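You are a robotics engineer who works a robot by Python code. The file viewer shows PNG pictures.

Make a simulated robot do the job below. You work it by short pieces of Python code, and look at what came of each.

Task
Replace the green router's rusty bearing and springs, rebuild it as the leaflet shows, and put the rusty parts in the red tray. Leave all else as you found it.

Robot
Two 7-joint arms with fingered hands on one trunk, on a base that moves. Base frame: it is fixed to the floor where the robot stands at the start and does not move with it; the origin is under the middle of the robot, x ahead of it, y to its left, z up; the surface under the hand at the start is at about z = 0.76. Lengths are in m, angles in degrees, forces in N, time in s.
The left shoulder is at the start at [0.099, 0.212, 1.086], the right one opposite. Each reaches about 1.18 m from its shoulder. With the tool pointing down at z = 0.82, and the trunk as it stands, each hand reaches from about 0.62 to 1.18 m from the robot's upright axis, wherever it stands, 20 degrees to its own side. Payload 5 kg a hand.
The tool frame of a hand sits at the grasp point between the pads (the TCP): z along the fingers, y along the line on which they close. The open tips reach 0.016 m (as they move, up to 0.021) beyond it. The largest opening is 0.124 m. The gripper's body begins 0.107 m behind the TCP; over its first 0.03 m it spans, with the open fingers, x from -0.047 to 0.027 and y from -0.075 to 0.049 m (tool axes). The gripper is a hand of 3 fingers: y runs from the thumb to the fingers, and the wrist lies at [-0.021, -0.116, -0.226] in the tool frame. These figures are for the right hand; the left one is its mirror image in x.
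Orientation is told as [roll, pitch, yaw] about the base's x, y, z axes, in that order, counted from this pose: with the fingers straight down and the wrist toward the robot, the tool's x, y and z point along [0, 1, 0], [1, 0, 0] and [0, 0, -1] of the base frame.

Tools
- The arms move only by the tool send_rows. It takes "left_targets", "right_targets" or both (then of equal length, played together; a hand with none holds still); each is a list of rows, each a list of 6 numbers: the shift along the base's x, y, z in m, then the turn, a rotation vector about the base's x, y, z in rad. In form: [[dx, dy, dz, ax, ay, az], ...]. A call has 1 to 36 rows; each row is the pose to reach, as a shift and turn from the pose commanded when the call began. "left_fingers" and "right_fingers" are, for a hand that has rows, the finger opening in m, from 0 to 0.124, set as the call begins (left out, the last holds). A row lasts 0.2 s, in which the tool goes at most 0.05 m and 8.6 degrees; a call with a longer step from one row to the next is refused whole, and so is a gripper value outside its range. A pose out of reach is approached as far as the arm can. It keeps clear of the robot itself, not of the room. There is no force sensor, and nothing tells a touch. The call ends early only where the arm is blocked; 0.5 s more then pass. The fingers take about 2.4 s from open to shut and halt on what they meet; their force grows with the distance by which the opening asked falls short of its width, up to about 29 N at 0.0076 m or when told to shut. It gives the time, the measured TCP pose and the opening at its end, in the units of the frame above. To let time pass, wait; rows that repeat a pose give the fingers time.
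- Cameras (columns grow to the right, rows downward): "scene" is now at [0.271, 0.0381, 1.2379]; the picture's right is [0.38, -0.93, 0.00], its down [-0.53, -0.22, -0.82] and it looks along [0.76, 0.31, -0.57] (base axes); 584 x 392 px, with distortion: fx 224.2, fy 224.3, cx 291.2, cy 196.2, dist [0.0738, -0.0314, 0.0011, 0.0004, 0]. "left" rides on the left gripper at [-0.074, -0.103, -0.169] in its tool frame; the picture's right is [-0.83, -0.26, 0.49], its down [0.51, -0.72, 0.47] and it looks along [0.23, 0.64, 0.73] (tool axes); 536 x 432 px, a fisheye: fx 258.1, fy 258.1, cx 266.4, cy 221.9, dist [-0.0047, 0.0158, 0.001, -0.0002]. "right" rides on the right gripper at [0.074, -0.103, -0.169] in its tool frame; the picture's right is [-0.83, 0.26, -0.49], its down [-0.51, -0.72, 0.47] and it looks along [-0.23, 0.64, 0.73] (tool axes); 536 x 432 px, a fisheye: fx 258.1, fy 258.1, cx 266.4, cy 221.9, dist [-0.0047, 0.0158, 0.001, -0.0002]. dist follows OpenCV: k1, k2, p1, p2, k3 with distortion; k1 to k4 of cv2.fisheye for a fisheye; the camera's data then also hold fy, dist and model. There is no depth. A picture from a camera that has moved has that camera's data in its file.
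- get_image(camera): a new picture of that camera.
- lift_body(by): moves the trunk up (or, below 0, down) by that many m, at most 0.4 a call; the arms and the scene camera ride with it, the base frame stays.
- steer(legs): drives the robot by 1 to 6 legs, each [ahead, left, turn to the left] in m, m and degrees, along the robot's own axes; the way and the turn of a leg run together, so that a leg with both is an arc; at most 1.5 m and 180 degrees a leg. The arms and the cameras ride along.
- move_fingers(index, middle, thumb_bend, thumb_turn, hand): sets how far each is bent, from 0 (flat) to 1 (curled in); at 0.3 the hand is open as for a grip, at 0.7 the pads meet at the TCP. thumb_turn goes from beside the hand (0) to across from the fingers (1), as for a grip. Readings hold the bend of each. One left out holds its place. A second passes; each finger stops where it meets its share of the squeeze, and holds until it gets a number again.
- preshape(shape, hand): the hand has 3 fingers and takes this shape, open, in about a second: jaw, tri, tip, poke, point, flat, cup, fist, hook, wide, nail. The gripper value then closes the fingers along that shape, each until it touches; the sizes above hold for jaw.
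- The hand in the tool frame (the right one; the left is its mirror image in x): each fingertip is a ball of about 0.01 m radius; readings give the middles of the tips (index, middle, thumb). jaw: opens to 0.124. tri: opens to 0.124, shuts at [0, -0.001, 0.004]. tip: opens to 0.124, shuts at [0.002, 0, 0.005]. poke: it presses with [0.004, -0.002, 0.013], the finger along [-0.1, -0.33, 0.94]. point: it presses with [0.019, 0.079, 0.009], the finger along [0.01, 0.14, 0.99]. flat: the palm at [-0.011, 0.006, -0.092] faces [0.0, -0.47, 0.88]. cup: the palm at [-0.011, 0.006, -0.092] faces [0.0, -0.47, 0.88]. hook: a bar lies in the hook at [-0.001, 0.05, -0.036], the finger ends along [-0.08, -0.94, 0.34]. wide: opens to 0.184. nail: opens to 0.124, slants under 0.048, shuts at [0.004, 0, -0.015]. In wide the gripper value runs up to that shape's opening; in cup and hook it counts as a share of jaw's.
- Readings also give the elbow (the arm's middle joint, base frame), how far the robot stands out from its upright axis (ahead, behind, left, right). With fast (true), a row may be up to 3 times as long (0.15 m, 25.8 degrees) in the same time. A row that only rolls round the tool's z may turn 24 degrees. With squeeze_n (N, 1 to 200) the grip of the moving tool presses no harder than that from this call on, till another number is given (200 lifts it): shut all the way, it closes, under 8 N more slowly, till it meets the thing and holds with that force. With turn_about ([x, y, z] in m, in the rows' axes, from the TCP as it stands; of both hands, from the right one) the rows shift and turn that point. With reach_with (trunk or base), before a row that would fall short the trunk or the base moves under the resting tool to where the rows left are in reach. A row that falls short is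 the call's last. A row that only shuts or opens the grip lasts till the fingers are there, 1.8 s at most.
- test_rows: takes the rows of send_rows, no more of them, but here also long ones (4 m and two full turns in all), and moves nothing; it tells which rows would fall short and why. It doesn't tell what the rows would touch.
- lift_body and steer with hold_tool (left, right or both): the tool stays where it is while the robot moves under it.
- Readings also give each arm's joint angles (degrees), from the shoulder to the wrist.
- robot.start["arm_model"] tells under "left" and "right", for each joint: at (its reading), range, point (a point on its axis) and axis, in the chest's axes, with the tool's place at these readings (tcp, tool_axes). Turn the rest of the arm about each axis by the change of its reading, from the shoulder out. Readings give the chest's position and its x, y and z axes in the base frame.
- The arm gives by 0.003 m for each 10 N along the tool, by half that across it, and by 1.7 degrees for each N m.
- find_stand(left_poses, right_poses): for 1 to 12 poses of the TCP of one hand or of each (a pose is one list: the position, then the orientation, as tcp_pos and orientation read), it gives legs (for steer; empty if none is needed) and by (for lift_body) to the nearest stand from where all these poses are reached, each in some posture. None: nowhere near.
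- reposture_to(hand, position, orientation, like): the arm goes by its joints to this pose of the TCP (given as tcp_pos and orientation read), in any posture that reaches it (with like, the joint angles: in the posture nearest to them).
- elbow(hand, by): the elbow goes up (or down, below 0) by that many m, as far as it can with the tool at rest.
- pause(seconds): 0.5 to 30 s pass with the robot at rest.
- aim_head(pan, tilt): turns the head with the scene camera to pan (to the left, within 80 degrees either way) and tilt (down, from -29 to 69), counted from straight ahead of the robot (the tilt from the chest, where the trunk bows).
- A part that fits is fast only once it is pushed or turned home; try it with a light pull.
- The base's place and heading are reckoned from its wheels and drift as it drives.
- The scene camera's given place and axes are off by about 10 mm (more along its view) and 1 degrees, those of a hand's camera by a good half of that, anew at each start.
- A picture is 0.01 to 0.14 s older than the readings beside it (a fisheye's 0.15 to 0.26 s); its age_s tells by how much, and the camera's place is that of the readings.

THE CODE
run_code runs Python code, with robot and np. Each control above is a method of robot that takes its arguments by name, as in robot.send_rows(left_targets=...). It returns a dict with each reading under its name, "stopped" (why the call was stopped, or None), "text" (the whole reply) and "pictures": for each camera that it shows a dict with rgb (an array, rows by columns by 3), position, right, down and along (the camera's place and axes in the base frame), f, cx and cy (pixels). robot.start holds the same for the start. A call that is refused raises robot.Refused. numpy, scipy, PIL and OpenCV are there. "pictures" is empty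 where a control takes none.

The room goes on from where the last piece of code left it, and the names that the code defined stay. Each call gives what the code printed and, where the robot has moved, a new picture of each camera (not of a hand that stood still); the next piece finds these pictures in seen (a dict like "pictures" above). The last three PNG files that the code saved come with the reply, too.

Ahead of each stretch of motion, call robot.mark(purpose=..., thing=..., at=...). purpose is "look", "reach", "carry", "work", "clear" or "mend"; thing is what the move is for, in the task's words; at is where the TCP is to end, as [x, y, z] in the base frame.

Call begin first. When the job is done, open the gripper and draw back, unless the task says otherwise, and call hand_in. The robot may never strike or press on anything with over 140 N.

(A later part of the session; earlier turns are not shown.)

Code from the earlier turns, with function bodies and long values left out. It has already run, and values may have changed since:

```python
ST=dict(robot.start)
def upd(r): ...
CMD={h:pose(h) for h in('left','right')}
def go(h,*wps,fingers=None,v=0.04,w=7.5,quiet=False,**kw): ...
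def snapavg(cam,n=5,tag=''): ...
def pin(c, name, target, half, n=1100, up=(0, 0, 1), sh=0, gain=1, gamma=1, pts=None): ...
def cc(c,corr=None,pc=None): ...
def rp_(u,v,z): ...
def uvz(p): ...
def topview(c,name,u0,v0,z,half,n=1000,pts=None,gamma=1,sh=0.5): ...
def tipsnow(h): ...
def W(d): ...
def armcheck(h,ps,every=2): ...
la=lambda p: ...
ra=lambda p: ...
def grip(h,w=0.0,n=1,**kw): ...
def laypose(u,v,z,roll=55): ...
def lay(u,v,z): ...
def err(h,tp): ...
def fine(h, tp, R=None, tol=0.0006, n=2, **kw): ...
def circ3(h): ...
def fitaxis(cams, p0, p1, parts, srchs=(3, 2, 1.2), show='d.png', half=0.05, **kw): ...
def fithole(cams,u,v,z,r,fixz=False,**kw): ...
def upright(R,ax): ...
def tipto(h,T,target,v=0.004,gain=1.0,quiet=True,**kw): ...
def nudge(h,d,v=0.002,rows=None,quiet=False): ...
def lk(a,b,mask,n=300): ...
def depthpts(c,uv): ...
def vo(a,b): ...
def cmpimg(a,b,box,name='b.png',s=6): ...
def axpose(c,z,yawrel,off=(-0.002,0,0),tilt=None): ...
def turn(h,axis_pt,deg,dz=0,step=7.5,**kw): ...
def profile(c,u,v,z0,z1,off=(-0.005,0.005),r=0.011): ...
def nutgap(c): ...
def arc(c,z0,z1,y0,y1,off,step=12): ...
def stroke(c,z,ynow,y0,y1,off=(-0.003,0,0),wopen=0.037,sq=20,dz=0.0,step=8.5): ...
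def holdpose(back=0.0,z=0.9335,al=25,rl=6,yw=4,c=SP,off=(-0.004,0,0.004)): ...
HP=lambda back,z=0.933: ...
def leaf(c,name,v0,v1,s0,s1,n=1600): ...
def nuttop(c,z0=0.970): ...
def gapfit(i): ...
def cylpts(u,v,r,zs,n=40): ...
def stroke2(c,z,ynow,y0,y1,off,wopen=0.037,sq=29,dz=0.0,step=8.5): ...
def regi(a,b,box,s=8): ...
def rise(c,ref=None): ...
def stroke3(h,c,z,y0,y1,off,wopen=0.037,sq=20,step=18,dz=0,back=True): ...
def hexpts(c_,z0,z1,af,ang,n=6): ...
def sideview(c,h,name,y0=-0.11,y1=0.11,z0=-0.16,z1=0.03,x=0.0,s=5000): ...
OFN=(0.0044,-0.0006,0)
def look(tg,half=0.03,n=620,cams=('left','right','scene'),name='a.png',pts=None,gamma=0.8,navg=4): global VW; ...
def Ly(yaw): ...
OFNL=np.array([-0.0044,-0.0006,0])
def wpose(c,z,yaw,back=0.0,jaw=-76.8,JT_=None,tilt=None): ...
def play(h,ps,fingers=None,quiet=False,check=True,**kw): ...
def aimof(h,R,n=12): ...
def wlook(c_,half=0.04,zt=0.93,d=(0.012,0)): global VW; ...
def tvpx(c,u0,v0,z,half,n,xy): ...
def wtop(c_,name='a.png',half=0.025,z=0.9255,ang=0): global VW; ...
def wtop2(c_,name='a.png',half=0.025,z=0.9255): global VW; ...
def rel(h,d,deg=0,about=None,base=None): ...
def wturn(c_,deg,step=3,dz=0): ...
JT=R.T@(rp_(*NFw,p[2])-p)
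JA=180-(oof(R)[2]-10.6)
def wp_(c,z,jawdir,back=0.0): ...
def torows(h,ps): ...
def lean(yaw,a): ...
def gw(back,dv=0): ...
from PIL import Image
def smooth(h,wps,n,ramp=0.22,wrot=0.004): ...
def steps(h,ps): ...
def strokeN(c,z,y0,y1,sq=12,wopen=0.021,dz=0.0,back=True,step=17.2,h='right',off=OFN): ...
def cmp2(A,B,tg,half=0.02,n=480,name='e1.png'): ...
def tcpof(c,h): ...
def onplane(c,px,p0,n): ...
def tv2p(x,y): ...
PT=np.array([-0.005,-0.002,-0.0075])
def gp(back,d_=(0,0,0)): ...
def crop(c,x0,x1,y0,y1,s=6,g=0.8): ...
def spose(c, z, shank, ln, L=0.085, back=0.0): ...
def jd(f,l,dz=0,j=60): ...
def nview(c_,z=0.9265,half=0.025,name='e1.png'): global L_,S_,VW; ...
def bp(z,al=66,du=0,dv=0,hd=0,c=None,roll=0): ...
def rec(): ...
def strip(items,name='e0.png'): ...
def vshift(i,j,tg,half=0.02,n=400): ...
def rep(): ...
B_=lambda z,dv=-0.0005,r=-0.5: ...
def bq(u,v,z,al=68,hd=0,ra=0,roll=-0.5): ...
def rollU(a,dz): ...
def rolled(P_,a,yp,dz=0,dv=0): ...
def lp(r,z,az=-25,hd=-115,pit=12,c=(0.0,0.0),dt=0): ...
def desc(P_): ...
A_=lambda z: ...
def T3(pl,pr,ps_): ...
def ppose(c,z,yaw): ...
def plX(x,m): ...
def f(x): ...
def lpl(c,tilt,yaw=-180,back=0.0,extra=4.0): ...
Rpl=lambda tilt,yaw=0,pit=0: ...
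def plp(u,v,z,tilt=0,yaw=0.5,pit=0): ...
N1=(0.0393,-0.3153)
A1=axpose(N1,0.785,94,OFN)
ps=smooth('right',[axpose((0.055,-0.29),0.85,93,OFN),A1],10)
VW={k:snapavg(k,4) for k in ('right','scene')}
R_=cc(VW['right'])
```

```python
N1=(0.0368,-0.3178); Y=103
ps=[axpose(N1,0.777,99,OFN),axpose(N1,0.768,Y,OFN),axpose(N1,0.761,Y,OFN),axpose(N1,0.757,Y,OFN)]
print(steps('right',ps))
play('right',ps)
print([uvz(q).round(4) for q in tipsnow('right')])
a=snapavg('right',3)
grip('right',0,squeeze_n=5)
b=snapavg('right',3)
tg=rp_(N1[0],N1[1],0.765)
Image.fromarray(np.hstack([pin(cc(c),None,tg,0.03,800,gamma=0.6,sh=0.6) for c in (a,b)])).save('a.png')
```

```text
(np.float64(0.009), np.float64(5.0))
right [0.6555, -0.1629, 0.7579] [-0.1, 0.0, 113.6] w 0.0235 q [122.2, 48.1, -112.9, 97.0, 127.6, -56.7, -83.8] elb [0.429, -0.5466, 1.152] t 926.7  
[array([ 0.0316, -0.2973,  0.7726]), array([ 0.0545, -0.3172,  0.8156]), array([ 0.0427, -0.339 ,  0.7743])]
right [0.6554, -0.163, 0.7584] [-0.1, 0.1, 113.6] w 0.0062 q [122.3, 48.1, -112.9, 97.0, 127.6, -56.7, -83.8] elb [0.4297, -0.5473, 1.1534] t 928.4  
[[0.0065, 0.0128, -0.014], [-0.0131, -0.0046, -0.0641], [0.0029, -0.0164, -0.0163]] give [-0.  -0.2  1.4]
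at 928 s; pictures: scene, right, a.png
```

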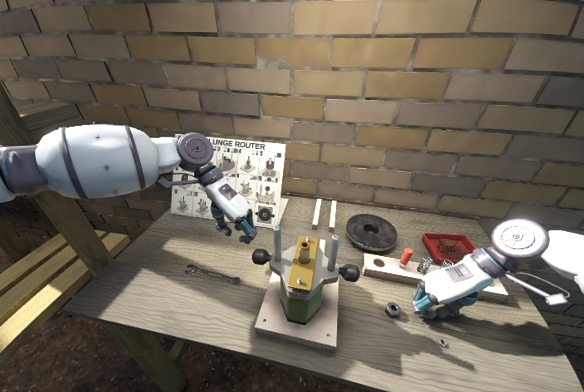

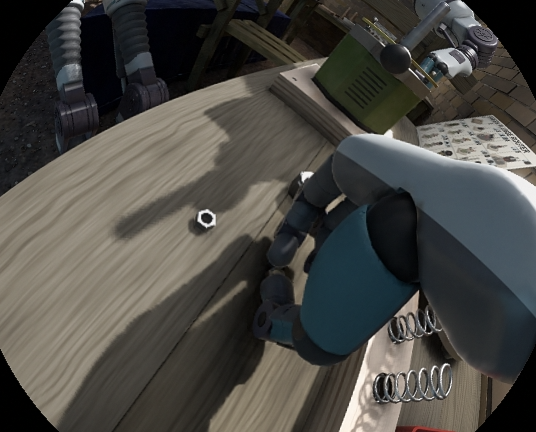

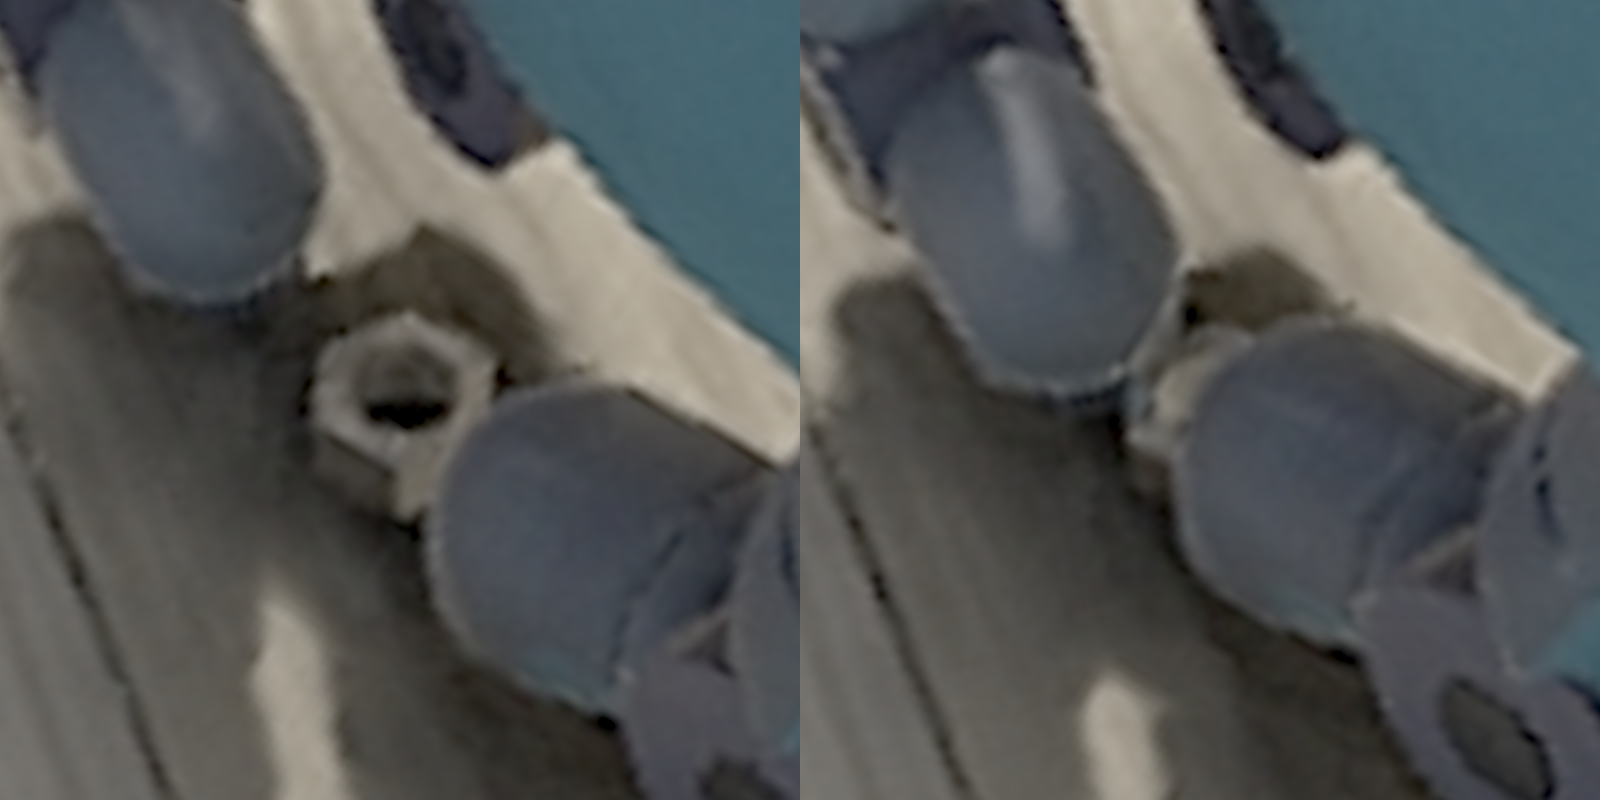

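```python
FR=(0.0575,0.0015); NR=(-0.058,0.0005)
robot.mark(purpose='carry',thing='first nut',at=list(map(float,axpose(FR,0.921,140,OFN)[0])))
c0=CMD['right']
lift=[axpose(N1,z,103,OFN) for z in (0.761,0.768,0.776)]
CMD['right']=lift[-1]
ps=smooth('right',[axpose((0.045,-0.30),0.83,106,OFN),axpose((0.075,-0.17),0.94,120,OFN),axpose((0.075,-0.06),0.965,133,OFN),axpose((0.062,-0.008),0.955,140,OFN),axpose(FR,0.938,140,OFN)],20,ramp=0.25,wrot=0.003)
CMD['right']=c0
ps=lift+ps
print(steps('right',ps)); armcheck('right',ps,5)
play('right',ps)
print(ST['right_fingertips'],[uvz(q).round(4) for q in tipsnow('right')])
look(rp_(FR[0],FR[1],0.938),0.03,660,name='e0.png');
```

```text
(np.float64(0.028), np.float64(3.3))
[ 122.   48. -113.   97.  128.  -57.  -84.] 0.0 elb [-0.25 -0.65  1.16] wr [ 0.09 -0.42  0.99] tcp [ 0.04 -0.32  0.76]
[ 126.   48. -112.   98.  129.  -60.  -82.] 0.0 elb [-0.25 -0.65  1.18] wr [ 0.09 -0.42  1.03] tcp [ 0.05 -0.31  0.8 ]
[ 131.   40. -108.   97.  133.  -68.  -81.] 0.0 elb [-0.2  -0.61  1.22] wr [ 0.13 -0.33  1.13] tcp [ 0.07 -0.23  0.9 ]
[ 133.   26. -103.   90.  137.  -74.  -83.] 0.0 elb [-0.13 -0.51  1.24] wr [ 0.17 -0.19  1.18] tcp [ 0.08 -0.11  0.96]
[ 131.   13. -102.   86.  137.  -77.  -87.] 0.0 elb [-0.08 -0.42  1.24] wr [ 0.16 -0.06  1.18] tcp [0.06 0.   0.95]
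[ 131.   13. -102.   86.  137.  -76.  -87.] 0.0 elb [-0.08 -0.42  1.23] wr [ 0.16 -0.05  1.16] tcp [0.06 0.01 0.94]
right [0.615, 0.1578, 0.9386] [0.2, -0.1, 150.6] w 0.0061 q [125.4, 13.6, -94.4, 86.0, 130.1, -80.4, -82.5] elb [0.5566, -0.2888, 1.1902] t 933.5  
[[0.0065, 0.0128, -0.014], [-0.0144, -0.0046, -0.0683], [0.0029, -0.0164, -0.0163]] [array([0.0463, 0.0096, 0.9526]), array([0.0732, 0.0145, 1.0068]), array([ 0.071 , -0.0064,  0.9549])]
at 934 s; pictures: scene, right, e0.png
```

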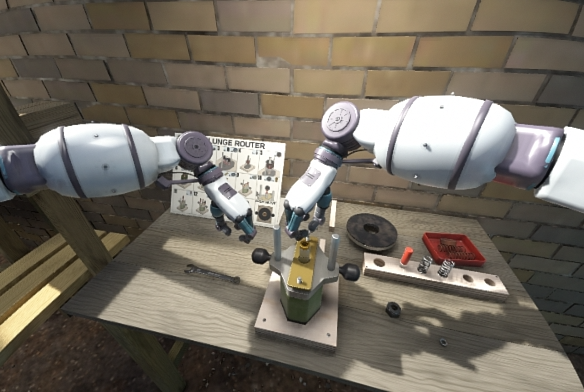

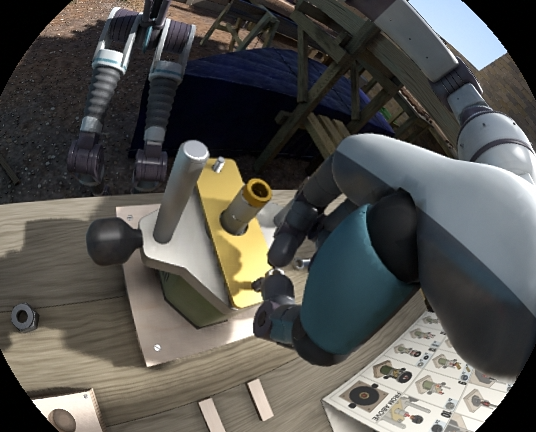

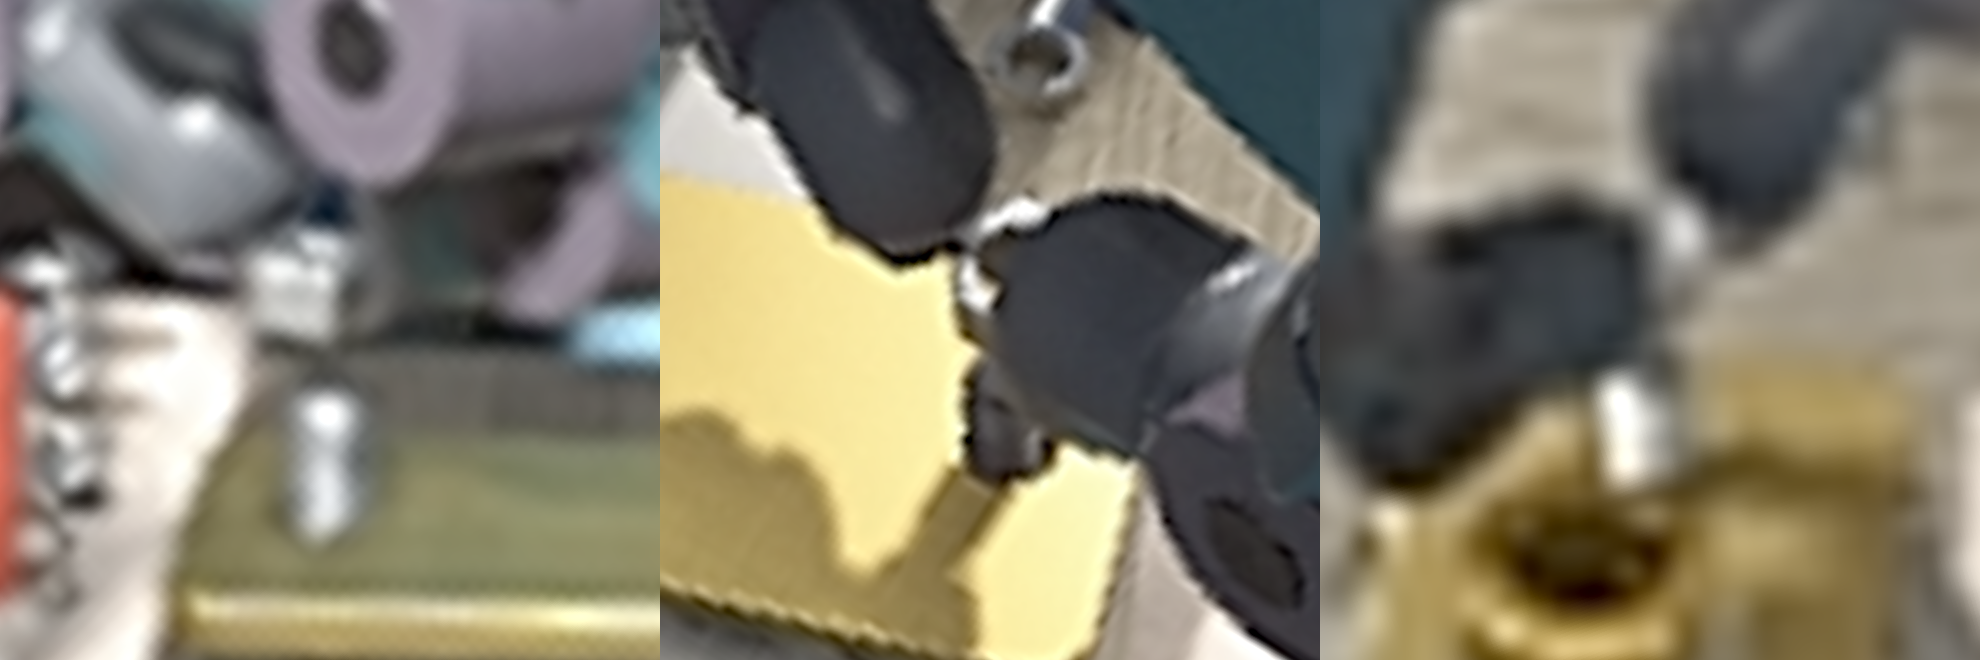

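```python
def hexpts(c,z,az,r=0.0075,h=0.0065):
    P=[]
    for k in range(6):
        a0,a1=np.radians(az+60*k),np.radians(az+60*k+60)
        p0=np.array([c[0]+r*np.cos(a0),c[1]+r*np.sin(a0)]); p1=np.array([c[0]+r*np.cos(a1),c[1]+r*np.sin(a1)])
        for t in np.linspace(0,1,5): q=p0+(p1-p0)*t; P+= [rp_(q[0],q[1],z+h),rp_(q[0],q[1],z)]
        for t in np.linspace(0,1,4): P.append(rp_(p0[0],p0[1],z+h*t))
    return np.array(P)
def ring(c,z,r,n=24): return np.array([rp_(c[0]+r*np.cos(a),c[1]+r*np.sin(a),z) for a in np.linspace(0,2*np.pi,n,endpoint=False)])
VW={k:snapavg(k,8) for k in ('left','right','scene')}
tg=rp_(FR[0],FR[1],0.937)
pts=np.vstack([hexpts(FR,0.942,170),ring(FR,0.9315,0.004),ring(FR,0.92,0.004)])
Image.fromarray(np.vstack([np.hstack([pin(cc(c),None,tg,0.02,660,sh=0.8,gamma=g,pts=p) for c,g in zip(VW.values(),(0.9,0.6,0.9))]) for p in (None,pts)])).save('e0.png')
```

```text
at 934 s; pictures: e0.png
```

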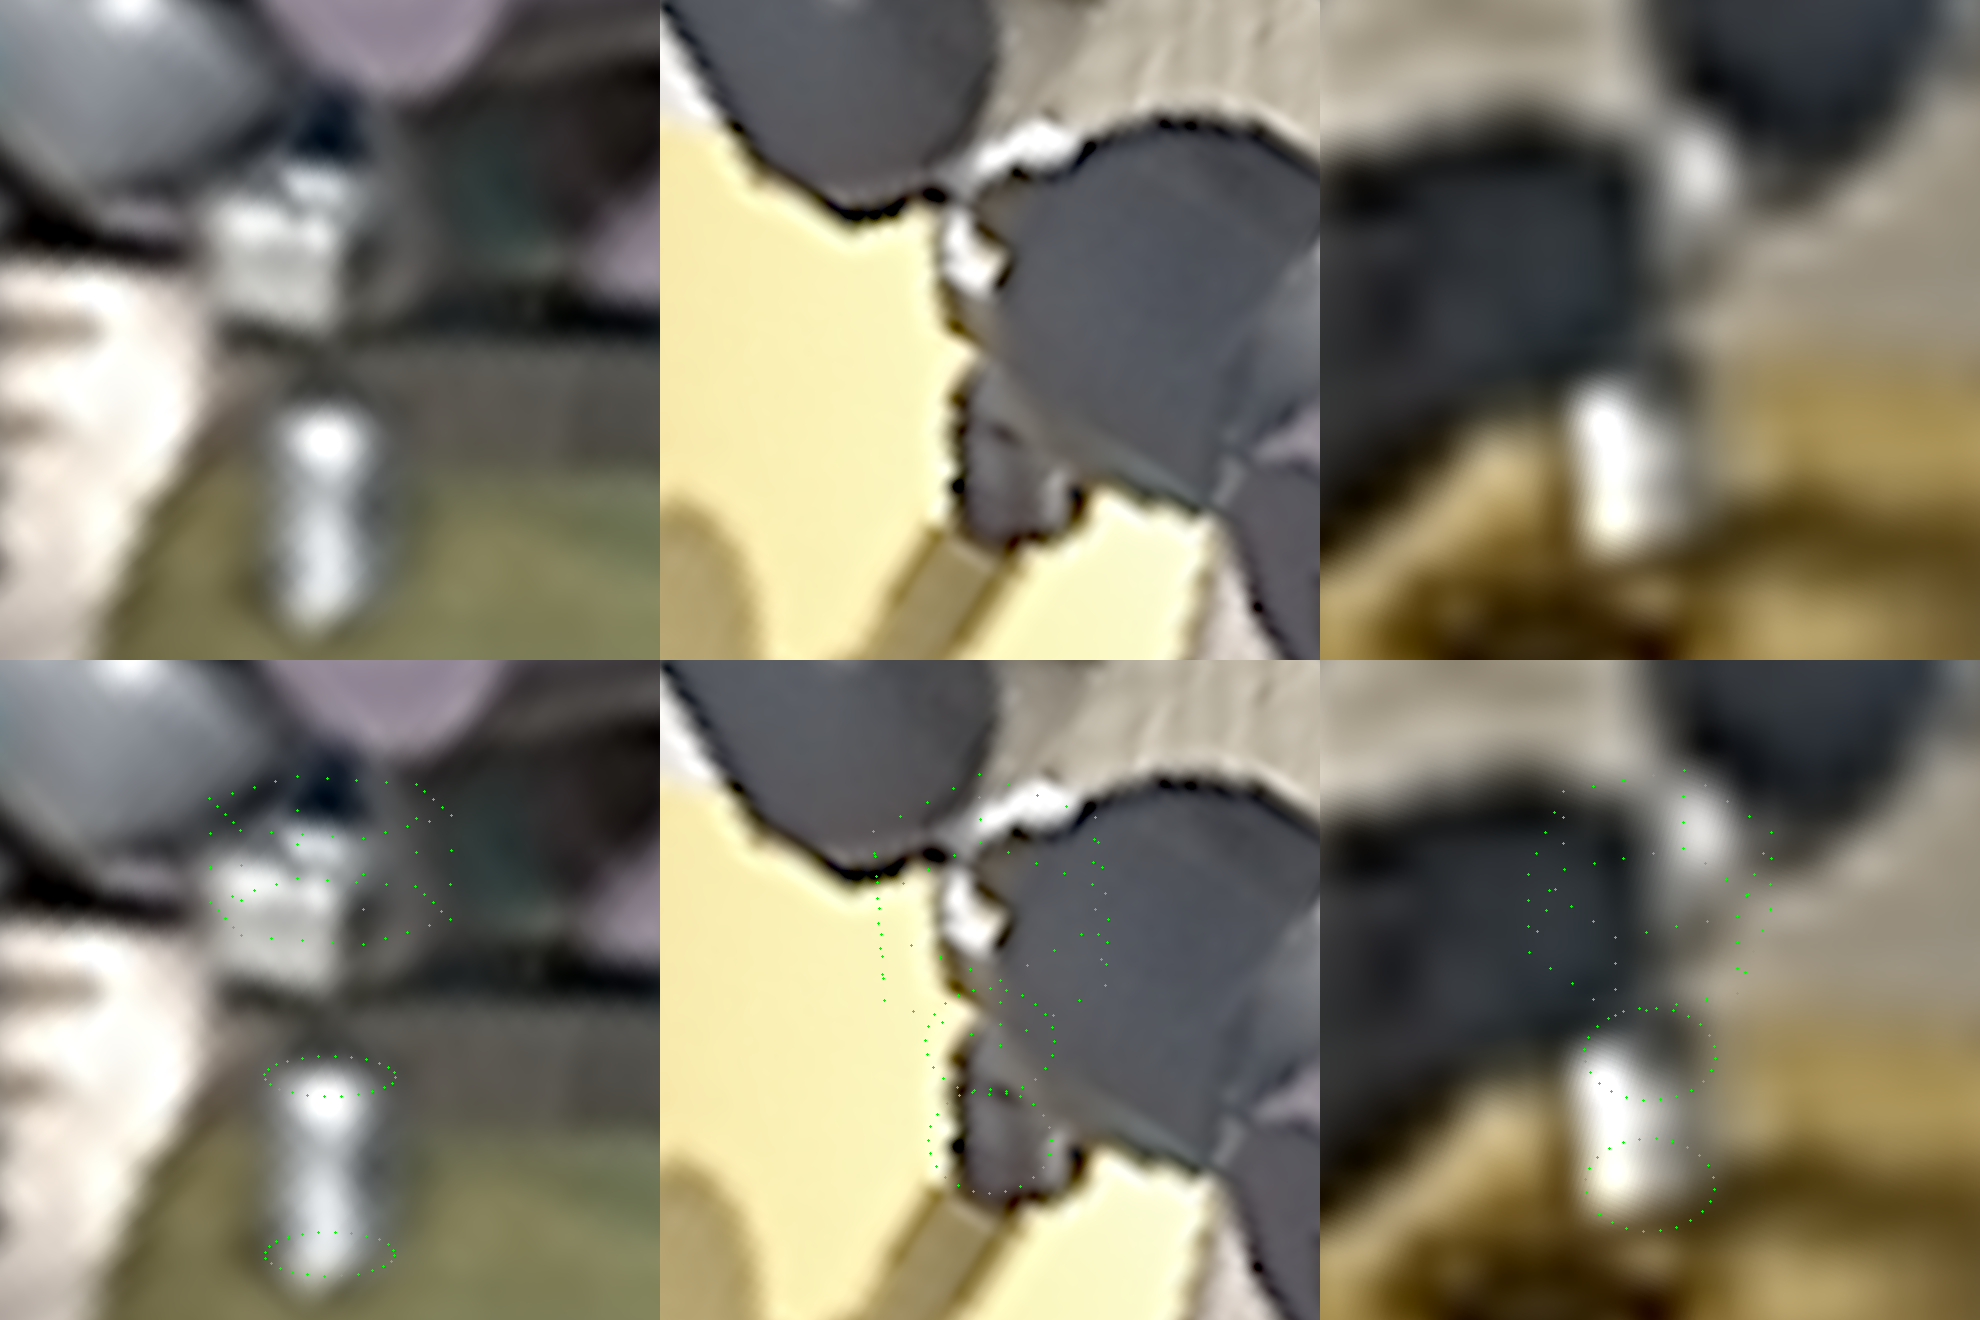

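```python
C1=(FR[0]-0.0012,FR[1]-0.0018)
go('right',axpose(C1,0.931,140,OFN),v=0.003)
print(ST['right_fingertips'],[uvz(q).round(4) for q in tipsnow('right')])
def nutlook(c,zn,az,zc=0.932,half=0.02):
    global VW
    VW={k:snapavg(k,8) for k in ('left','right','scene')}
    tg=rp_(c[0],c[1],zc)
    pts=np.vstack([hexpts(c,zn,az),ring(c,0.9315,0.004),ring(c,0.92,0.004)])
    Image.fromarray(np.vstack([np.hstack([pin(cc(c_),None,tg,half,660,sh=0.8,gamma=g,pts=p) for c_,g in zip(VW.values(),(0.9,0.6,0.9))]) for p in (None,pts)])).save('e0.png')
nutlook(FR,0.934,170)
```

```text
right [0.6152, 0.1561, 0.9323] [0.2, -0.1, 150.6] w 0.0061 q [124.8, 13.8, -94.5, 86.3, 129.6, -80.2, -82.7] elb [0.5598, -0.2925, 1.1847] t 934.4  
[[0.0065, 0.0128, -0.014], [-0.0144, -0.0046, -0.0683], [0.0029, -0.0164, -0.0163]] [array([0.0461, 0.0079, 0.9463]), array([0.0731, 0.0128, 1.0005]), array([ 0.0708, -0.0081,  0.9486])]
at 934 s; pictures: scene, right, e0.png
```

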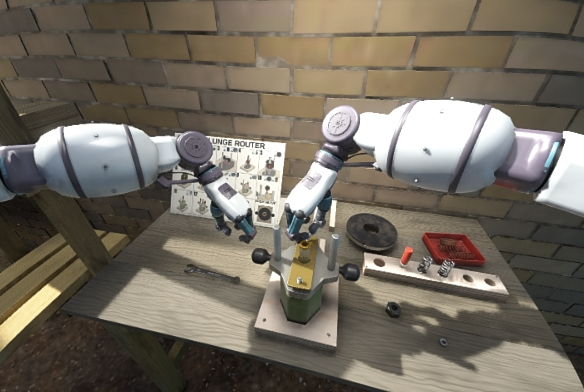

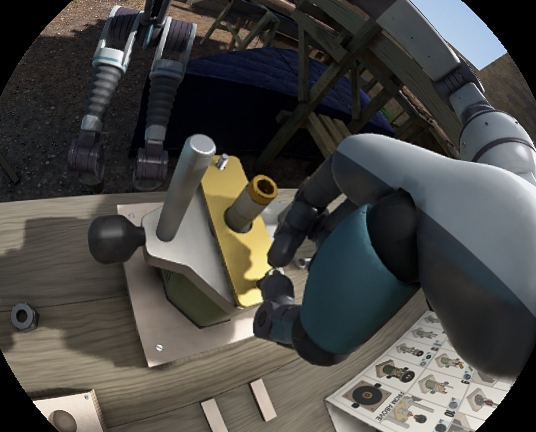

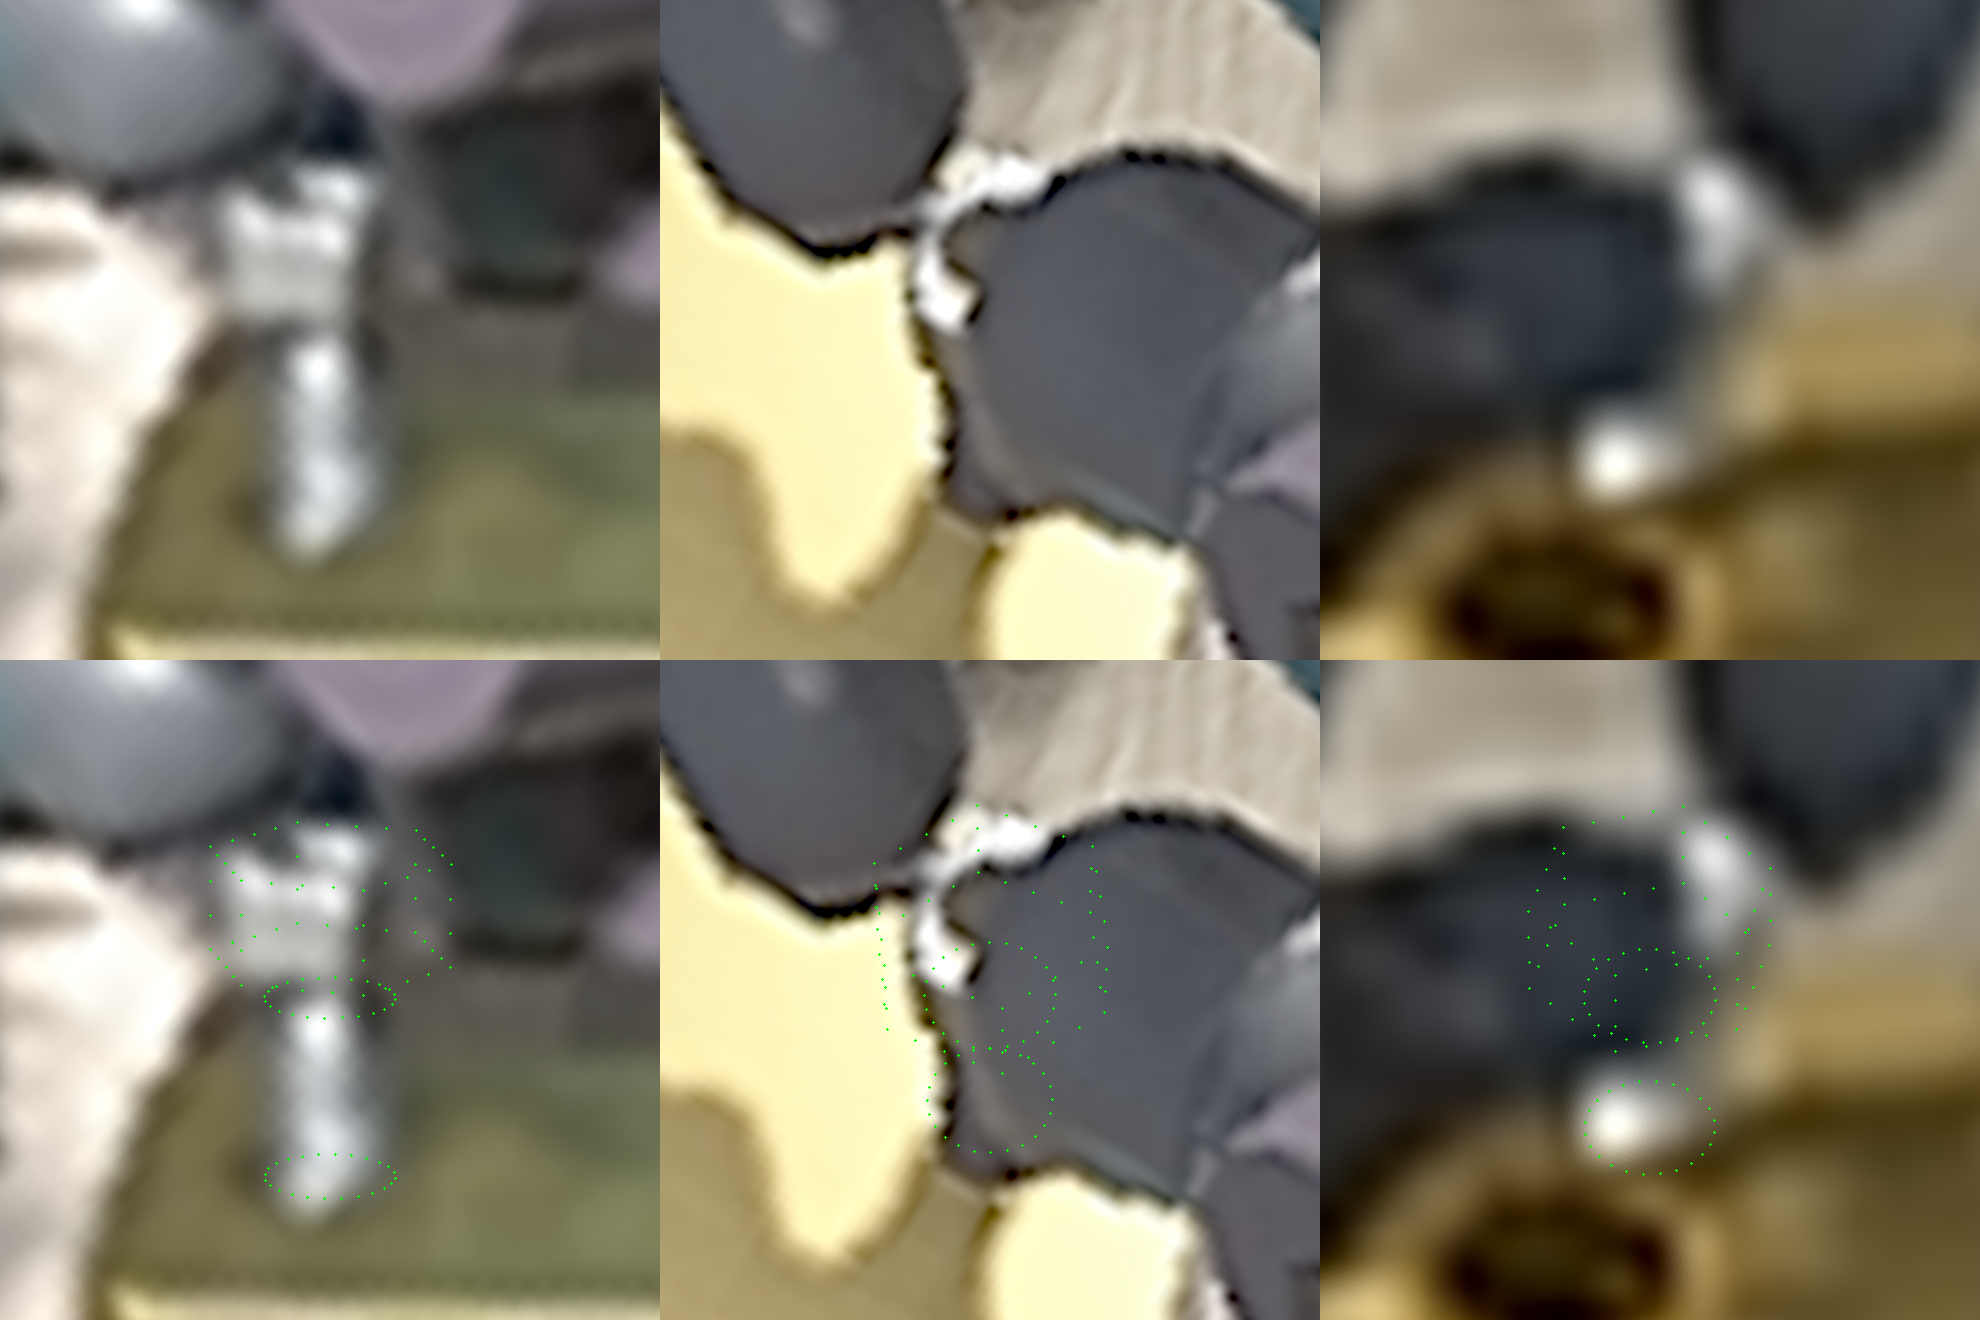

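```python
go('right',axpose(C1,0.923,140,OFN),v=0.002)
print(ST['right_fingertips'],[uvz(q).round(4) for q in tipsnow('right')])
nutlook(FR,0.926,170)
```

```text
right [0.6133, 0.1562, 0.9247] [0.2, -0.1, 150.6] w 0.0059 q [124.3, 13.8, -94.6, 86.3, 129.1, -79.9, -82.8] elb [0.5595, -0.2914, 1.1789] t 936.0  
[[0.0067, 0.012, -0.0138], [-0.0144, -0.0046, -0.0683], [0.0029, -0.0164, -0.0163]] [array([0.0448, 0.0077, 0.9385]), array([0.0713, 0.0133, 0.9929]), array([ 0.069 , -0.0077,  0.941 ])]
at 936 s; pictures: scene, right, e0.png
```

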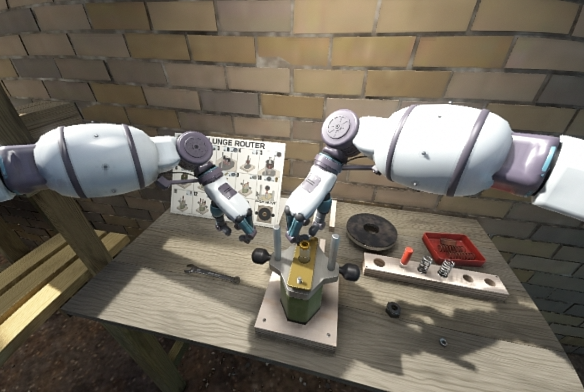

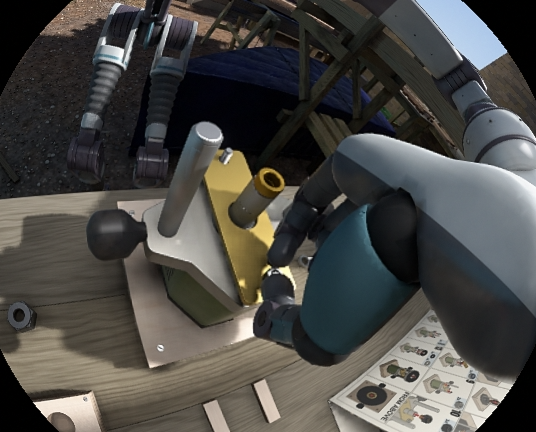

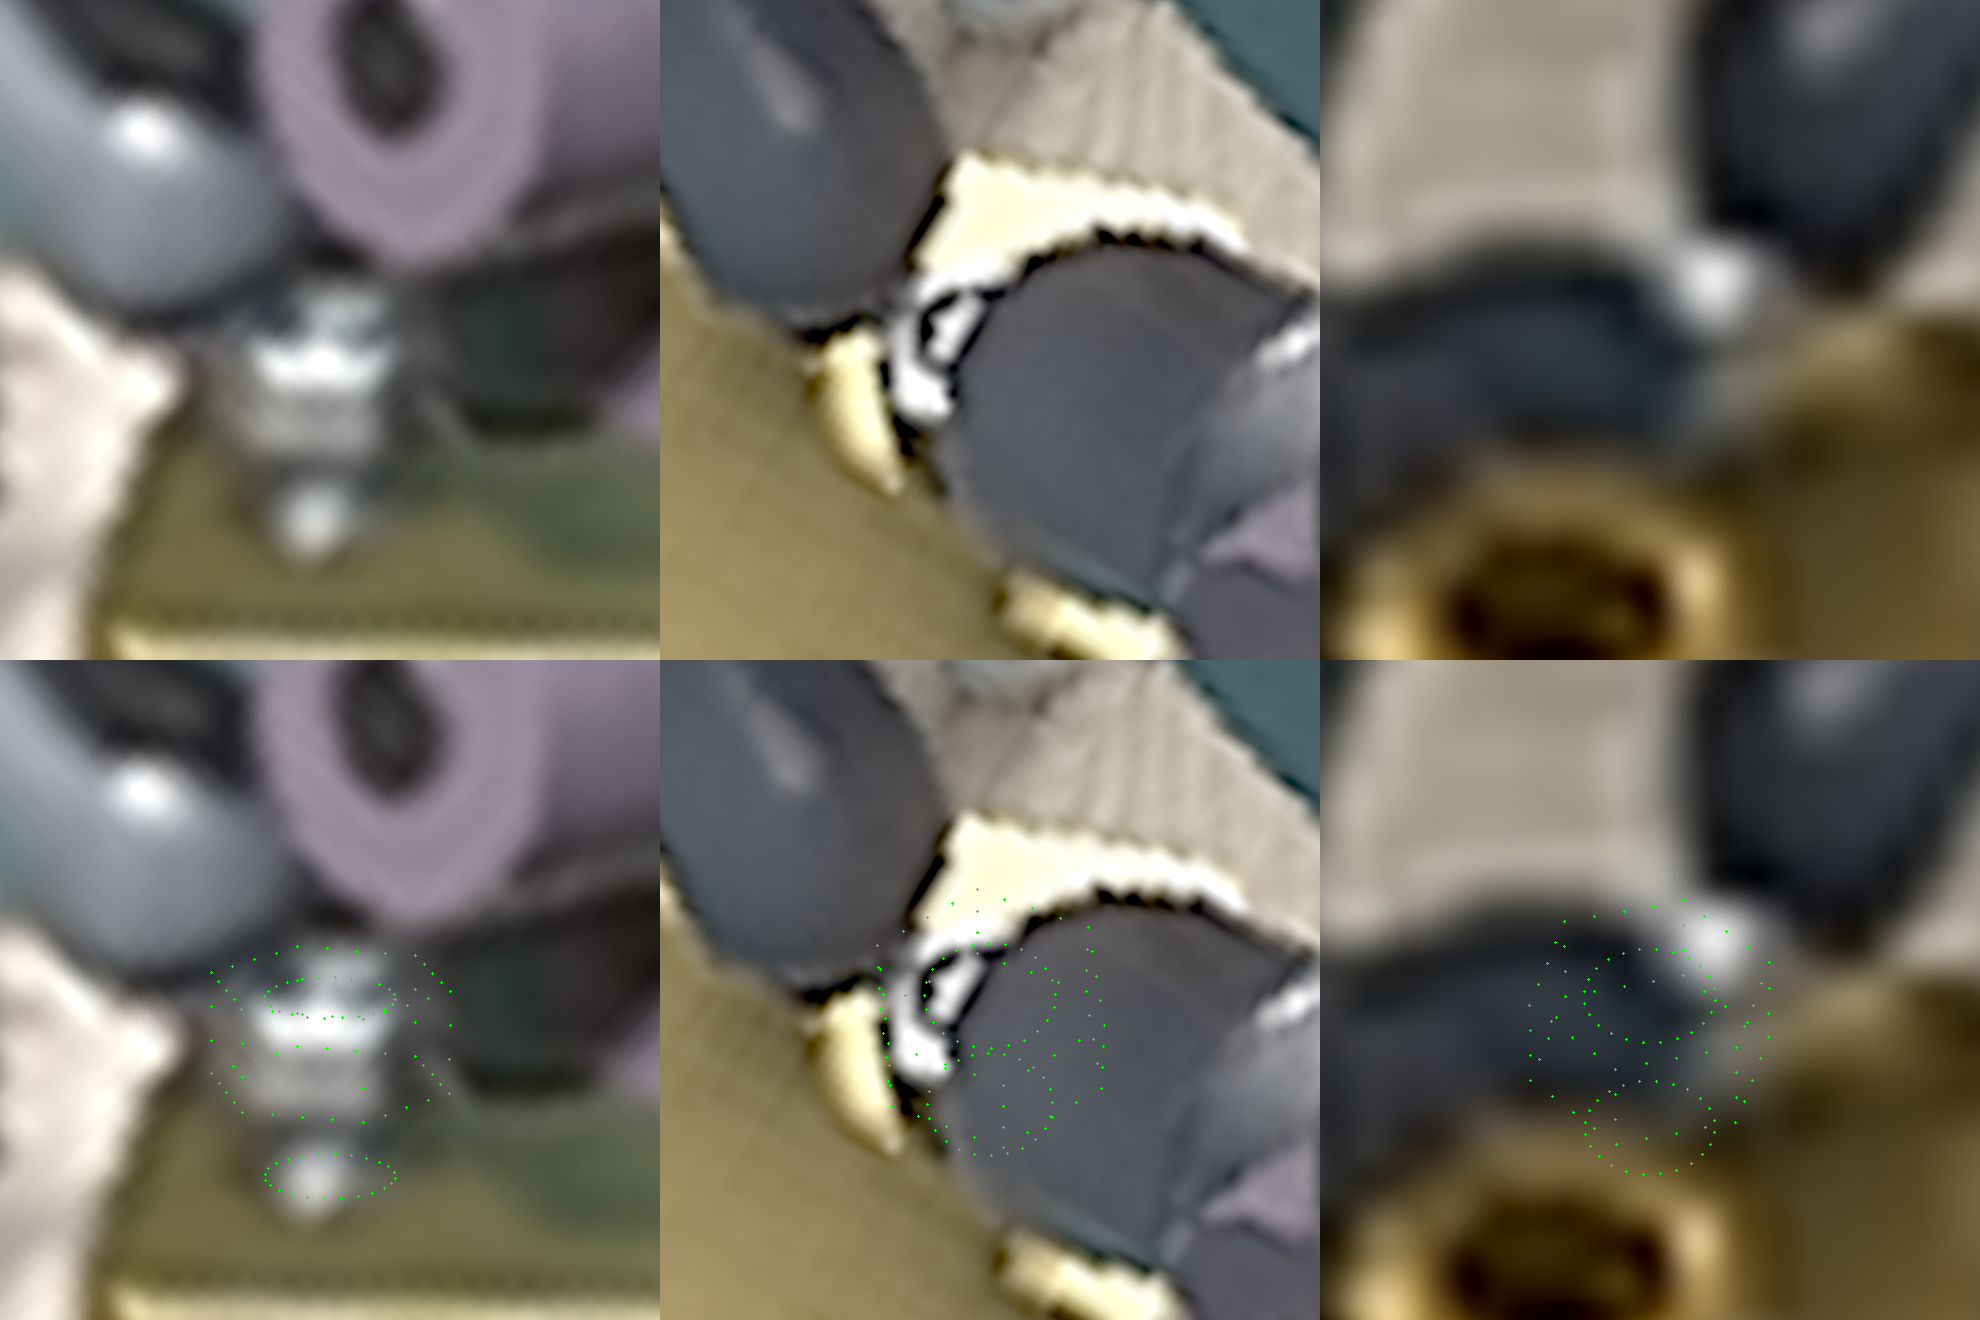

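```python
print({k:globals()[k] for k in ('NN','NF','FN','SP','NC') if k in globals()})
CF=(0.0570,0.0008)
robot.mark(purpose='work',thing='first nut',at=list(map(float,axpose(CF,0.918,30,OFN)[0])))
b=CMD['right']; n=8
ps=[rel('right',(0,0,-0.0015*1000*min(1,(i+1)/4)),-110*(i+1)/n,CF,b) for i in range(n)]
print(steps('right',ps))
play('right',ps,fingers=0,squeeze_n=7)
print(ST['right_fingertips'])
nutlook(FR,0.925,60)
```

```text
{'NN': array([-0.0576,  0.0006]), 'NF': array([0.0584, 0.0012]), 'SP': array([0.0015, 0.0007]), 'NC': array([0.0017, 0.0008])}
(np.float64(0.001), np.float64(13.8))
right [0.6167, 0.1503, 0.9246] [0.4, -0.4, 40.7] w 0.0054 q [143.3, 20.9, -114.4, 118.8, 61.4, -47.7, 72.8] elb [0.518, -0.3511, 1.3183] t 938.2  
[[0.005, 0.0129, -0.0132], [-0.0136, -0.003, -0.0709], [0.0031, -0.015, -0.0172]]
at 938 s; pictures: scene, right, e0.png
```

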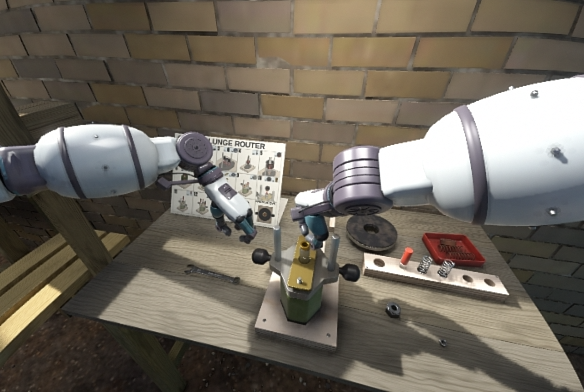

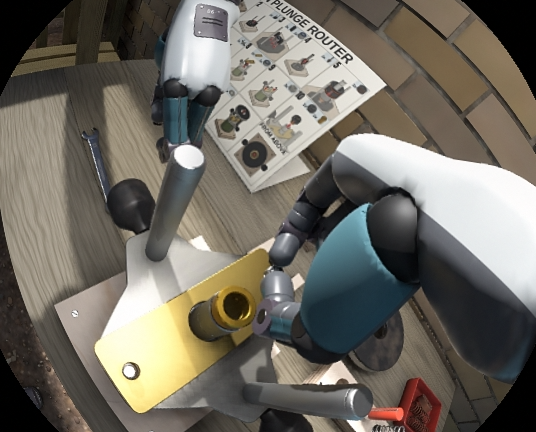

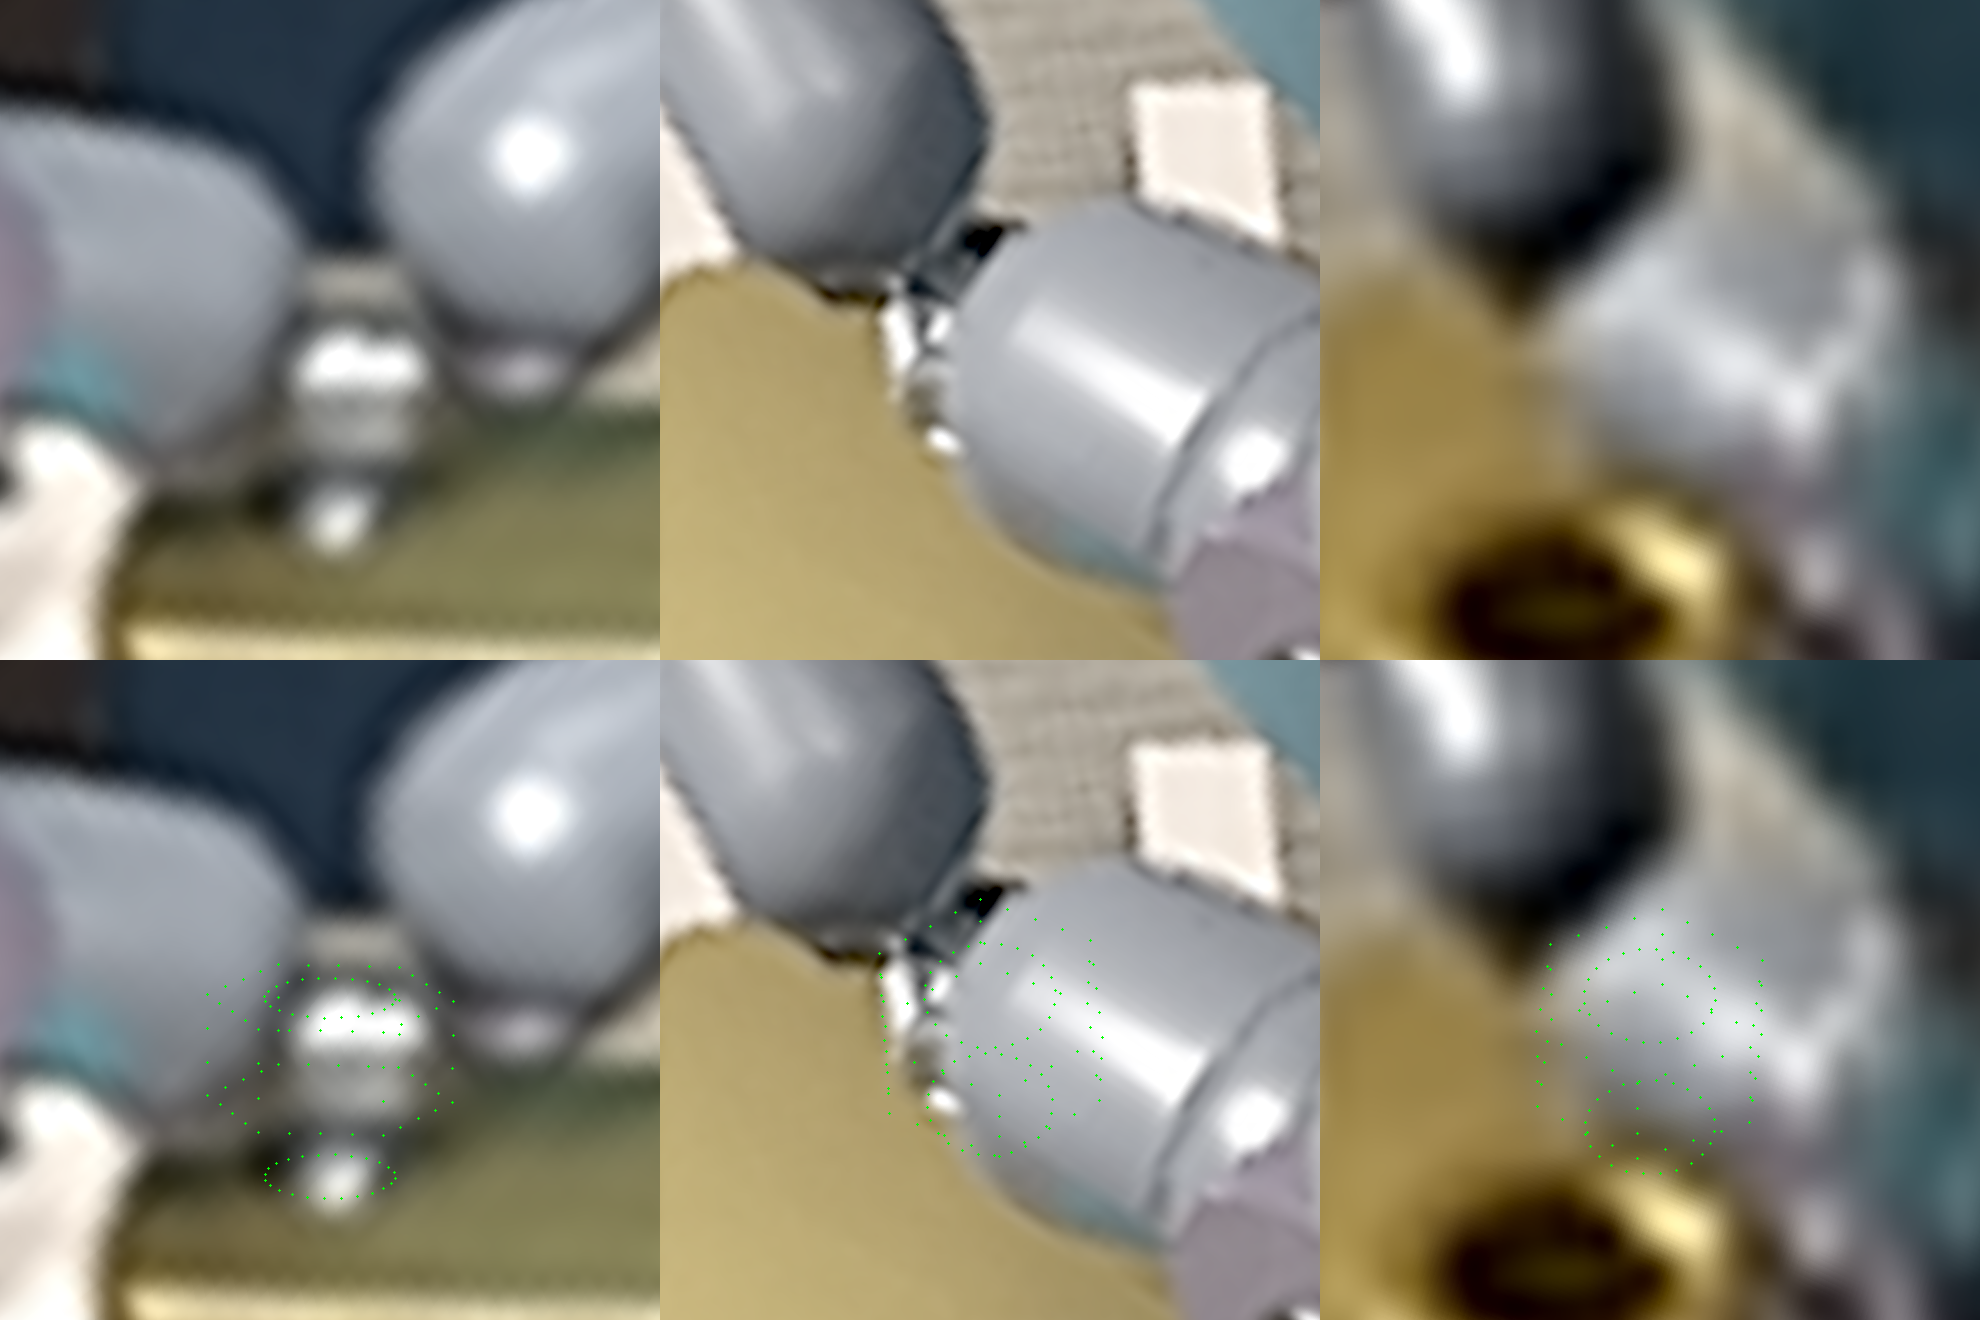

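```python
def side(c,name=None,half=0.014,zc=0.927,cam='left',n=500,navg=8):
    v=snapavg(cam,navg); im=pin(cc(v),None,rp_(c[0],c[1],zc),half,n,sh=0.8,gamma=0.9,pts=np.array([rp_(c[0]+s*0.012,c[1],z) for s in(-1,1) for z in np.arange(0.920,0.9325,0.002)]))
    if name: Image.fromarray(im).save(name)
    return im
def backN(c,z0,z1,y1,y0,wopen=0.021):
    play('right',[CMD['right']]+arc(c,z0,z1,y1,y0,OFN,17.2),fingers=wopen,quiet=True)
ims=[]
backN(CF,0.9215,0.920,30,150); ims.append(side(FR))
for i in range(3):
    strokeN(CF,0.920,150,30,sq=10,dz=-0.0005); ims.append(side(FR))
Image.fromarray(np.hstack(ims)).save('a.png')
nutlook(FR,0.9245,0)
```

```text
z 0.9234 yaw 40.6 w 0.0061 | back z 0.9202 948.2
z 0.9215 yaw 40.7 w 0.0065 | back z 0.9202 954.4
z 0.9213 yaw 40.7 w 0.0057 | back z 0.9209 960.5
at 960 s; pictures: scene, right, a.png, e0.png
```

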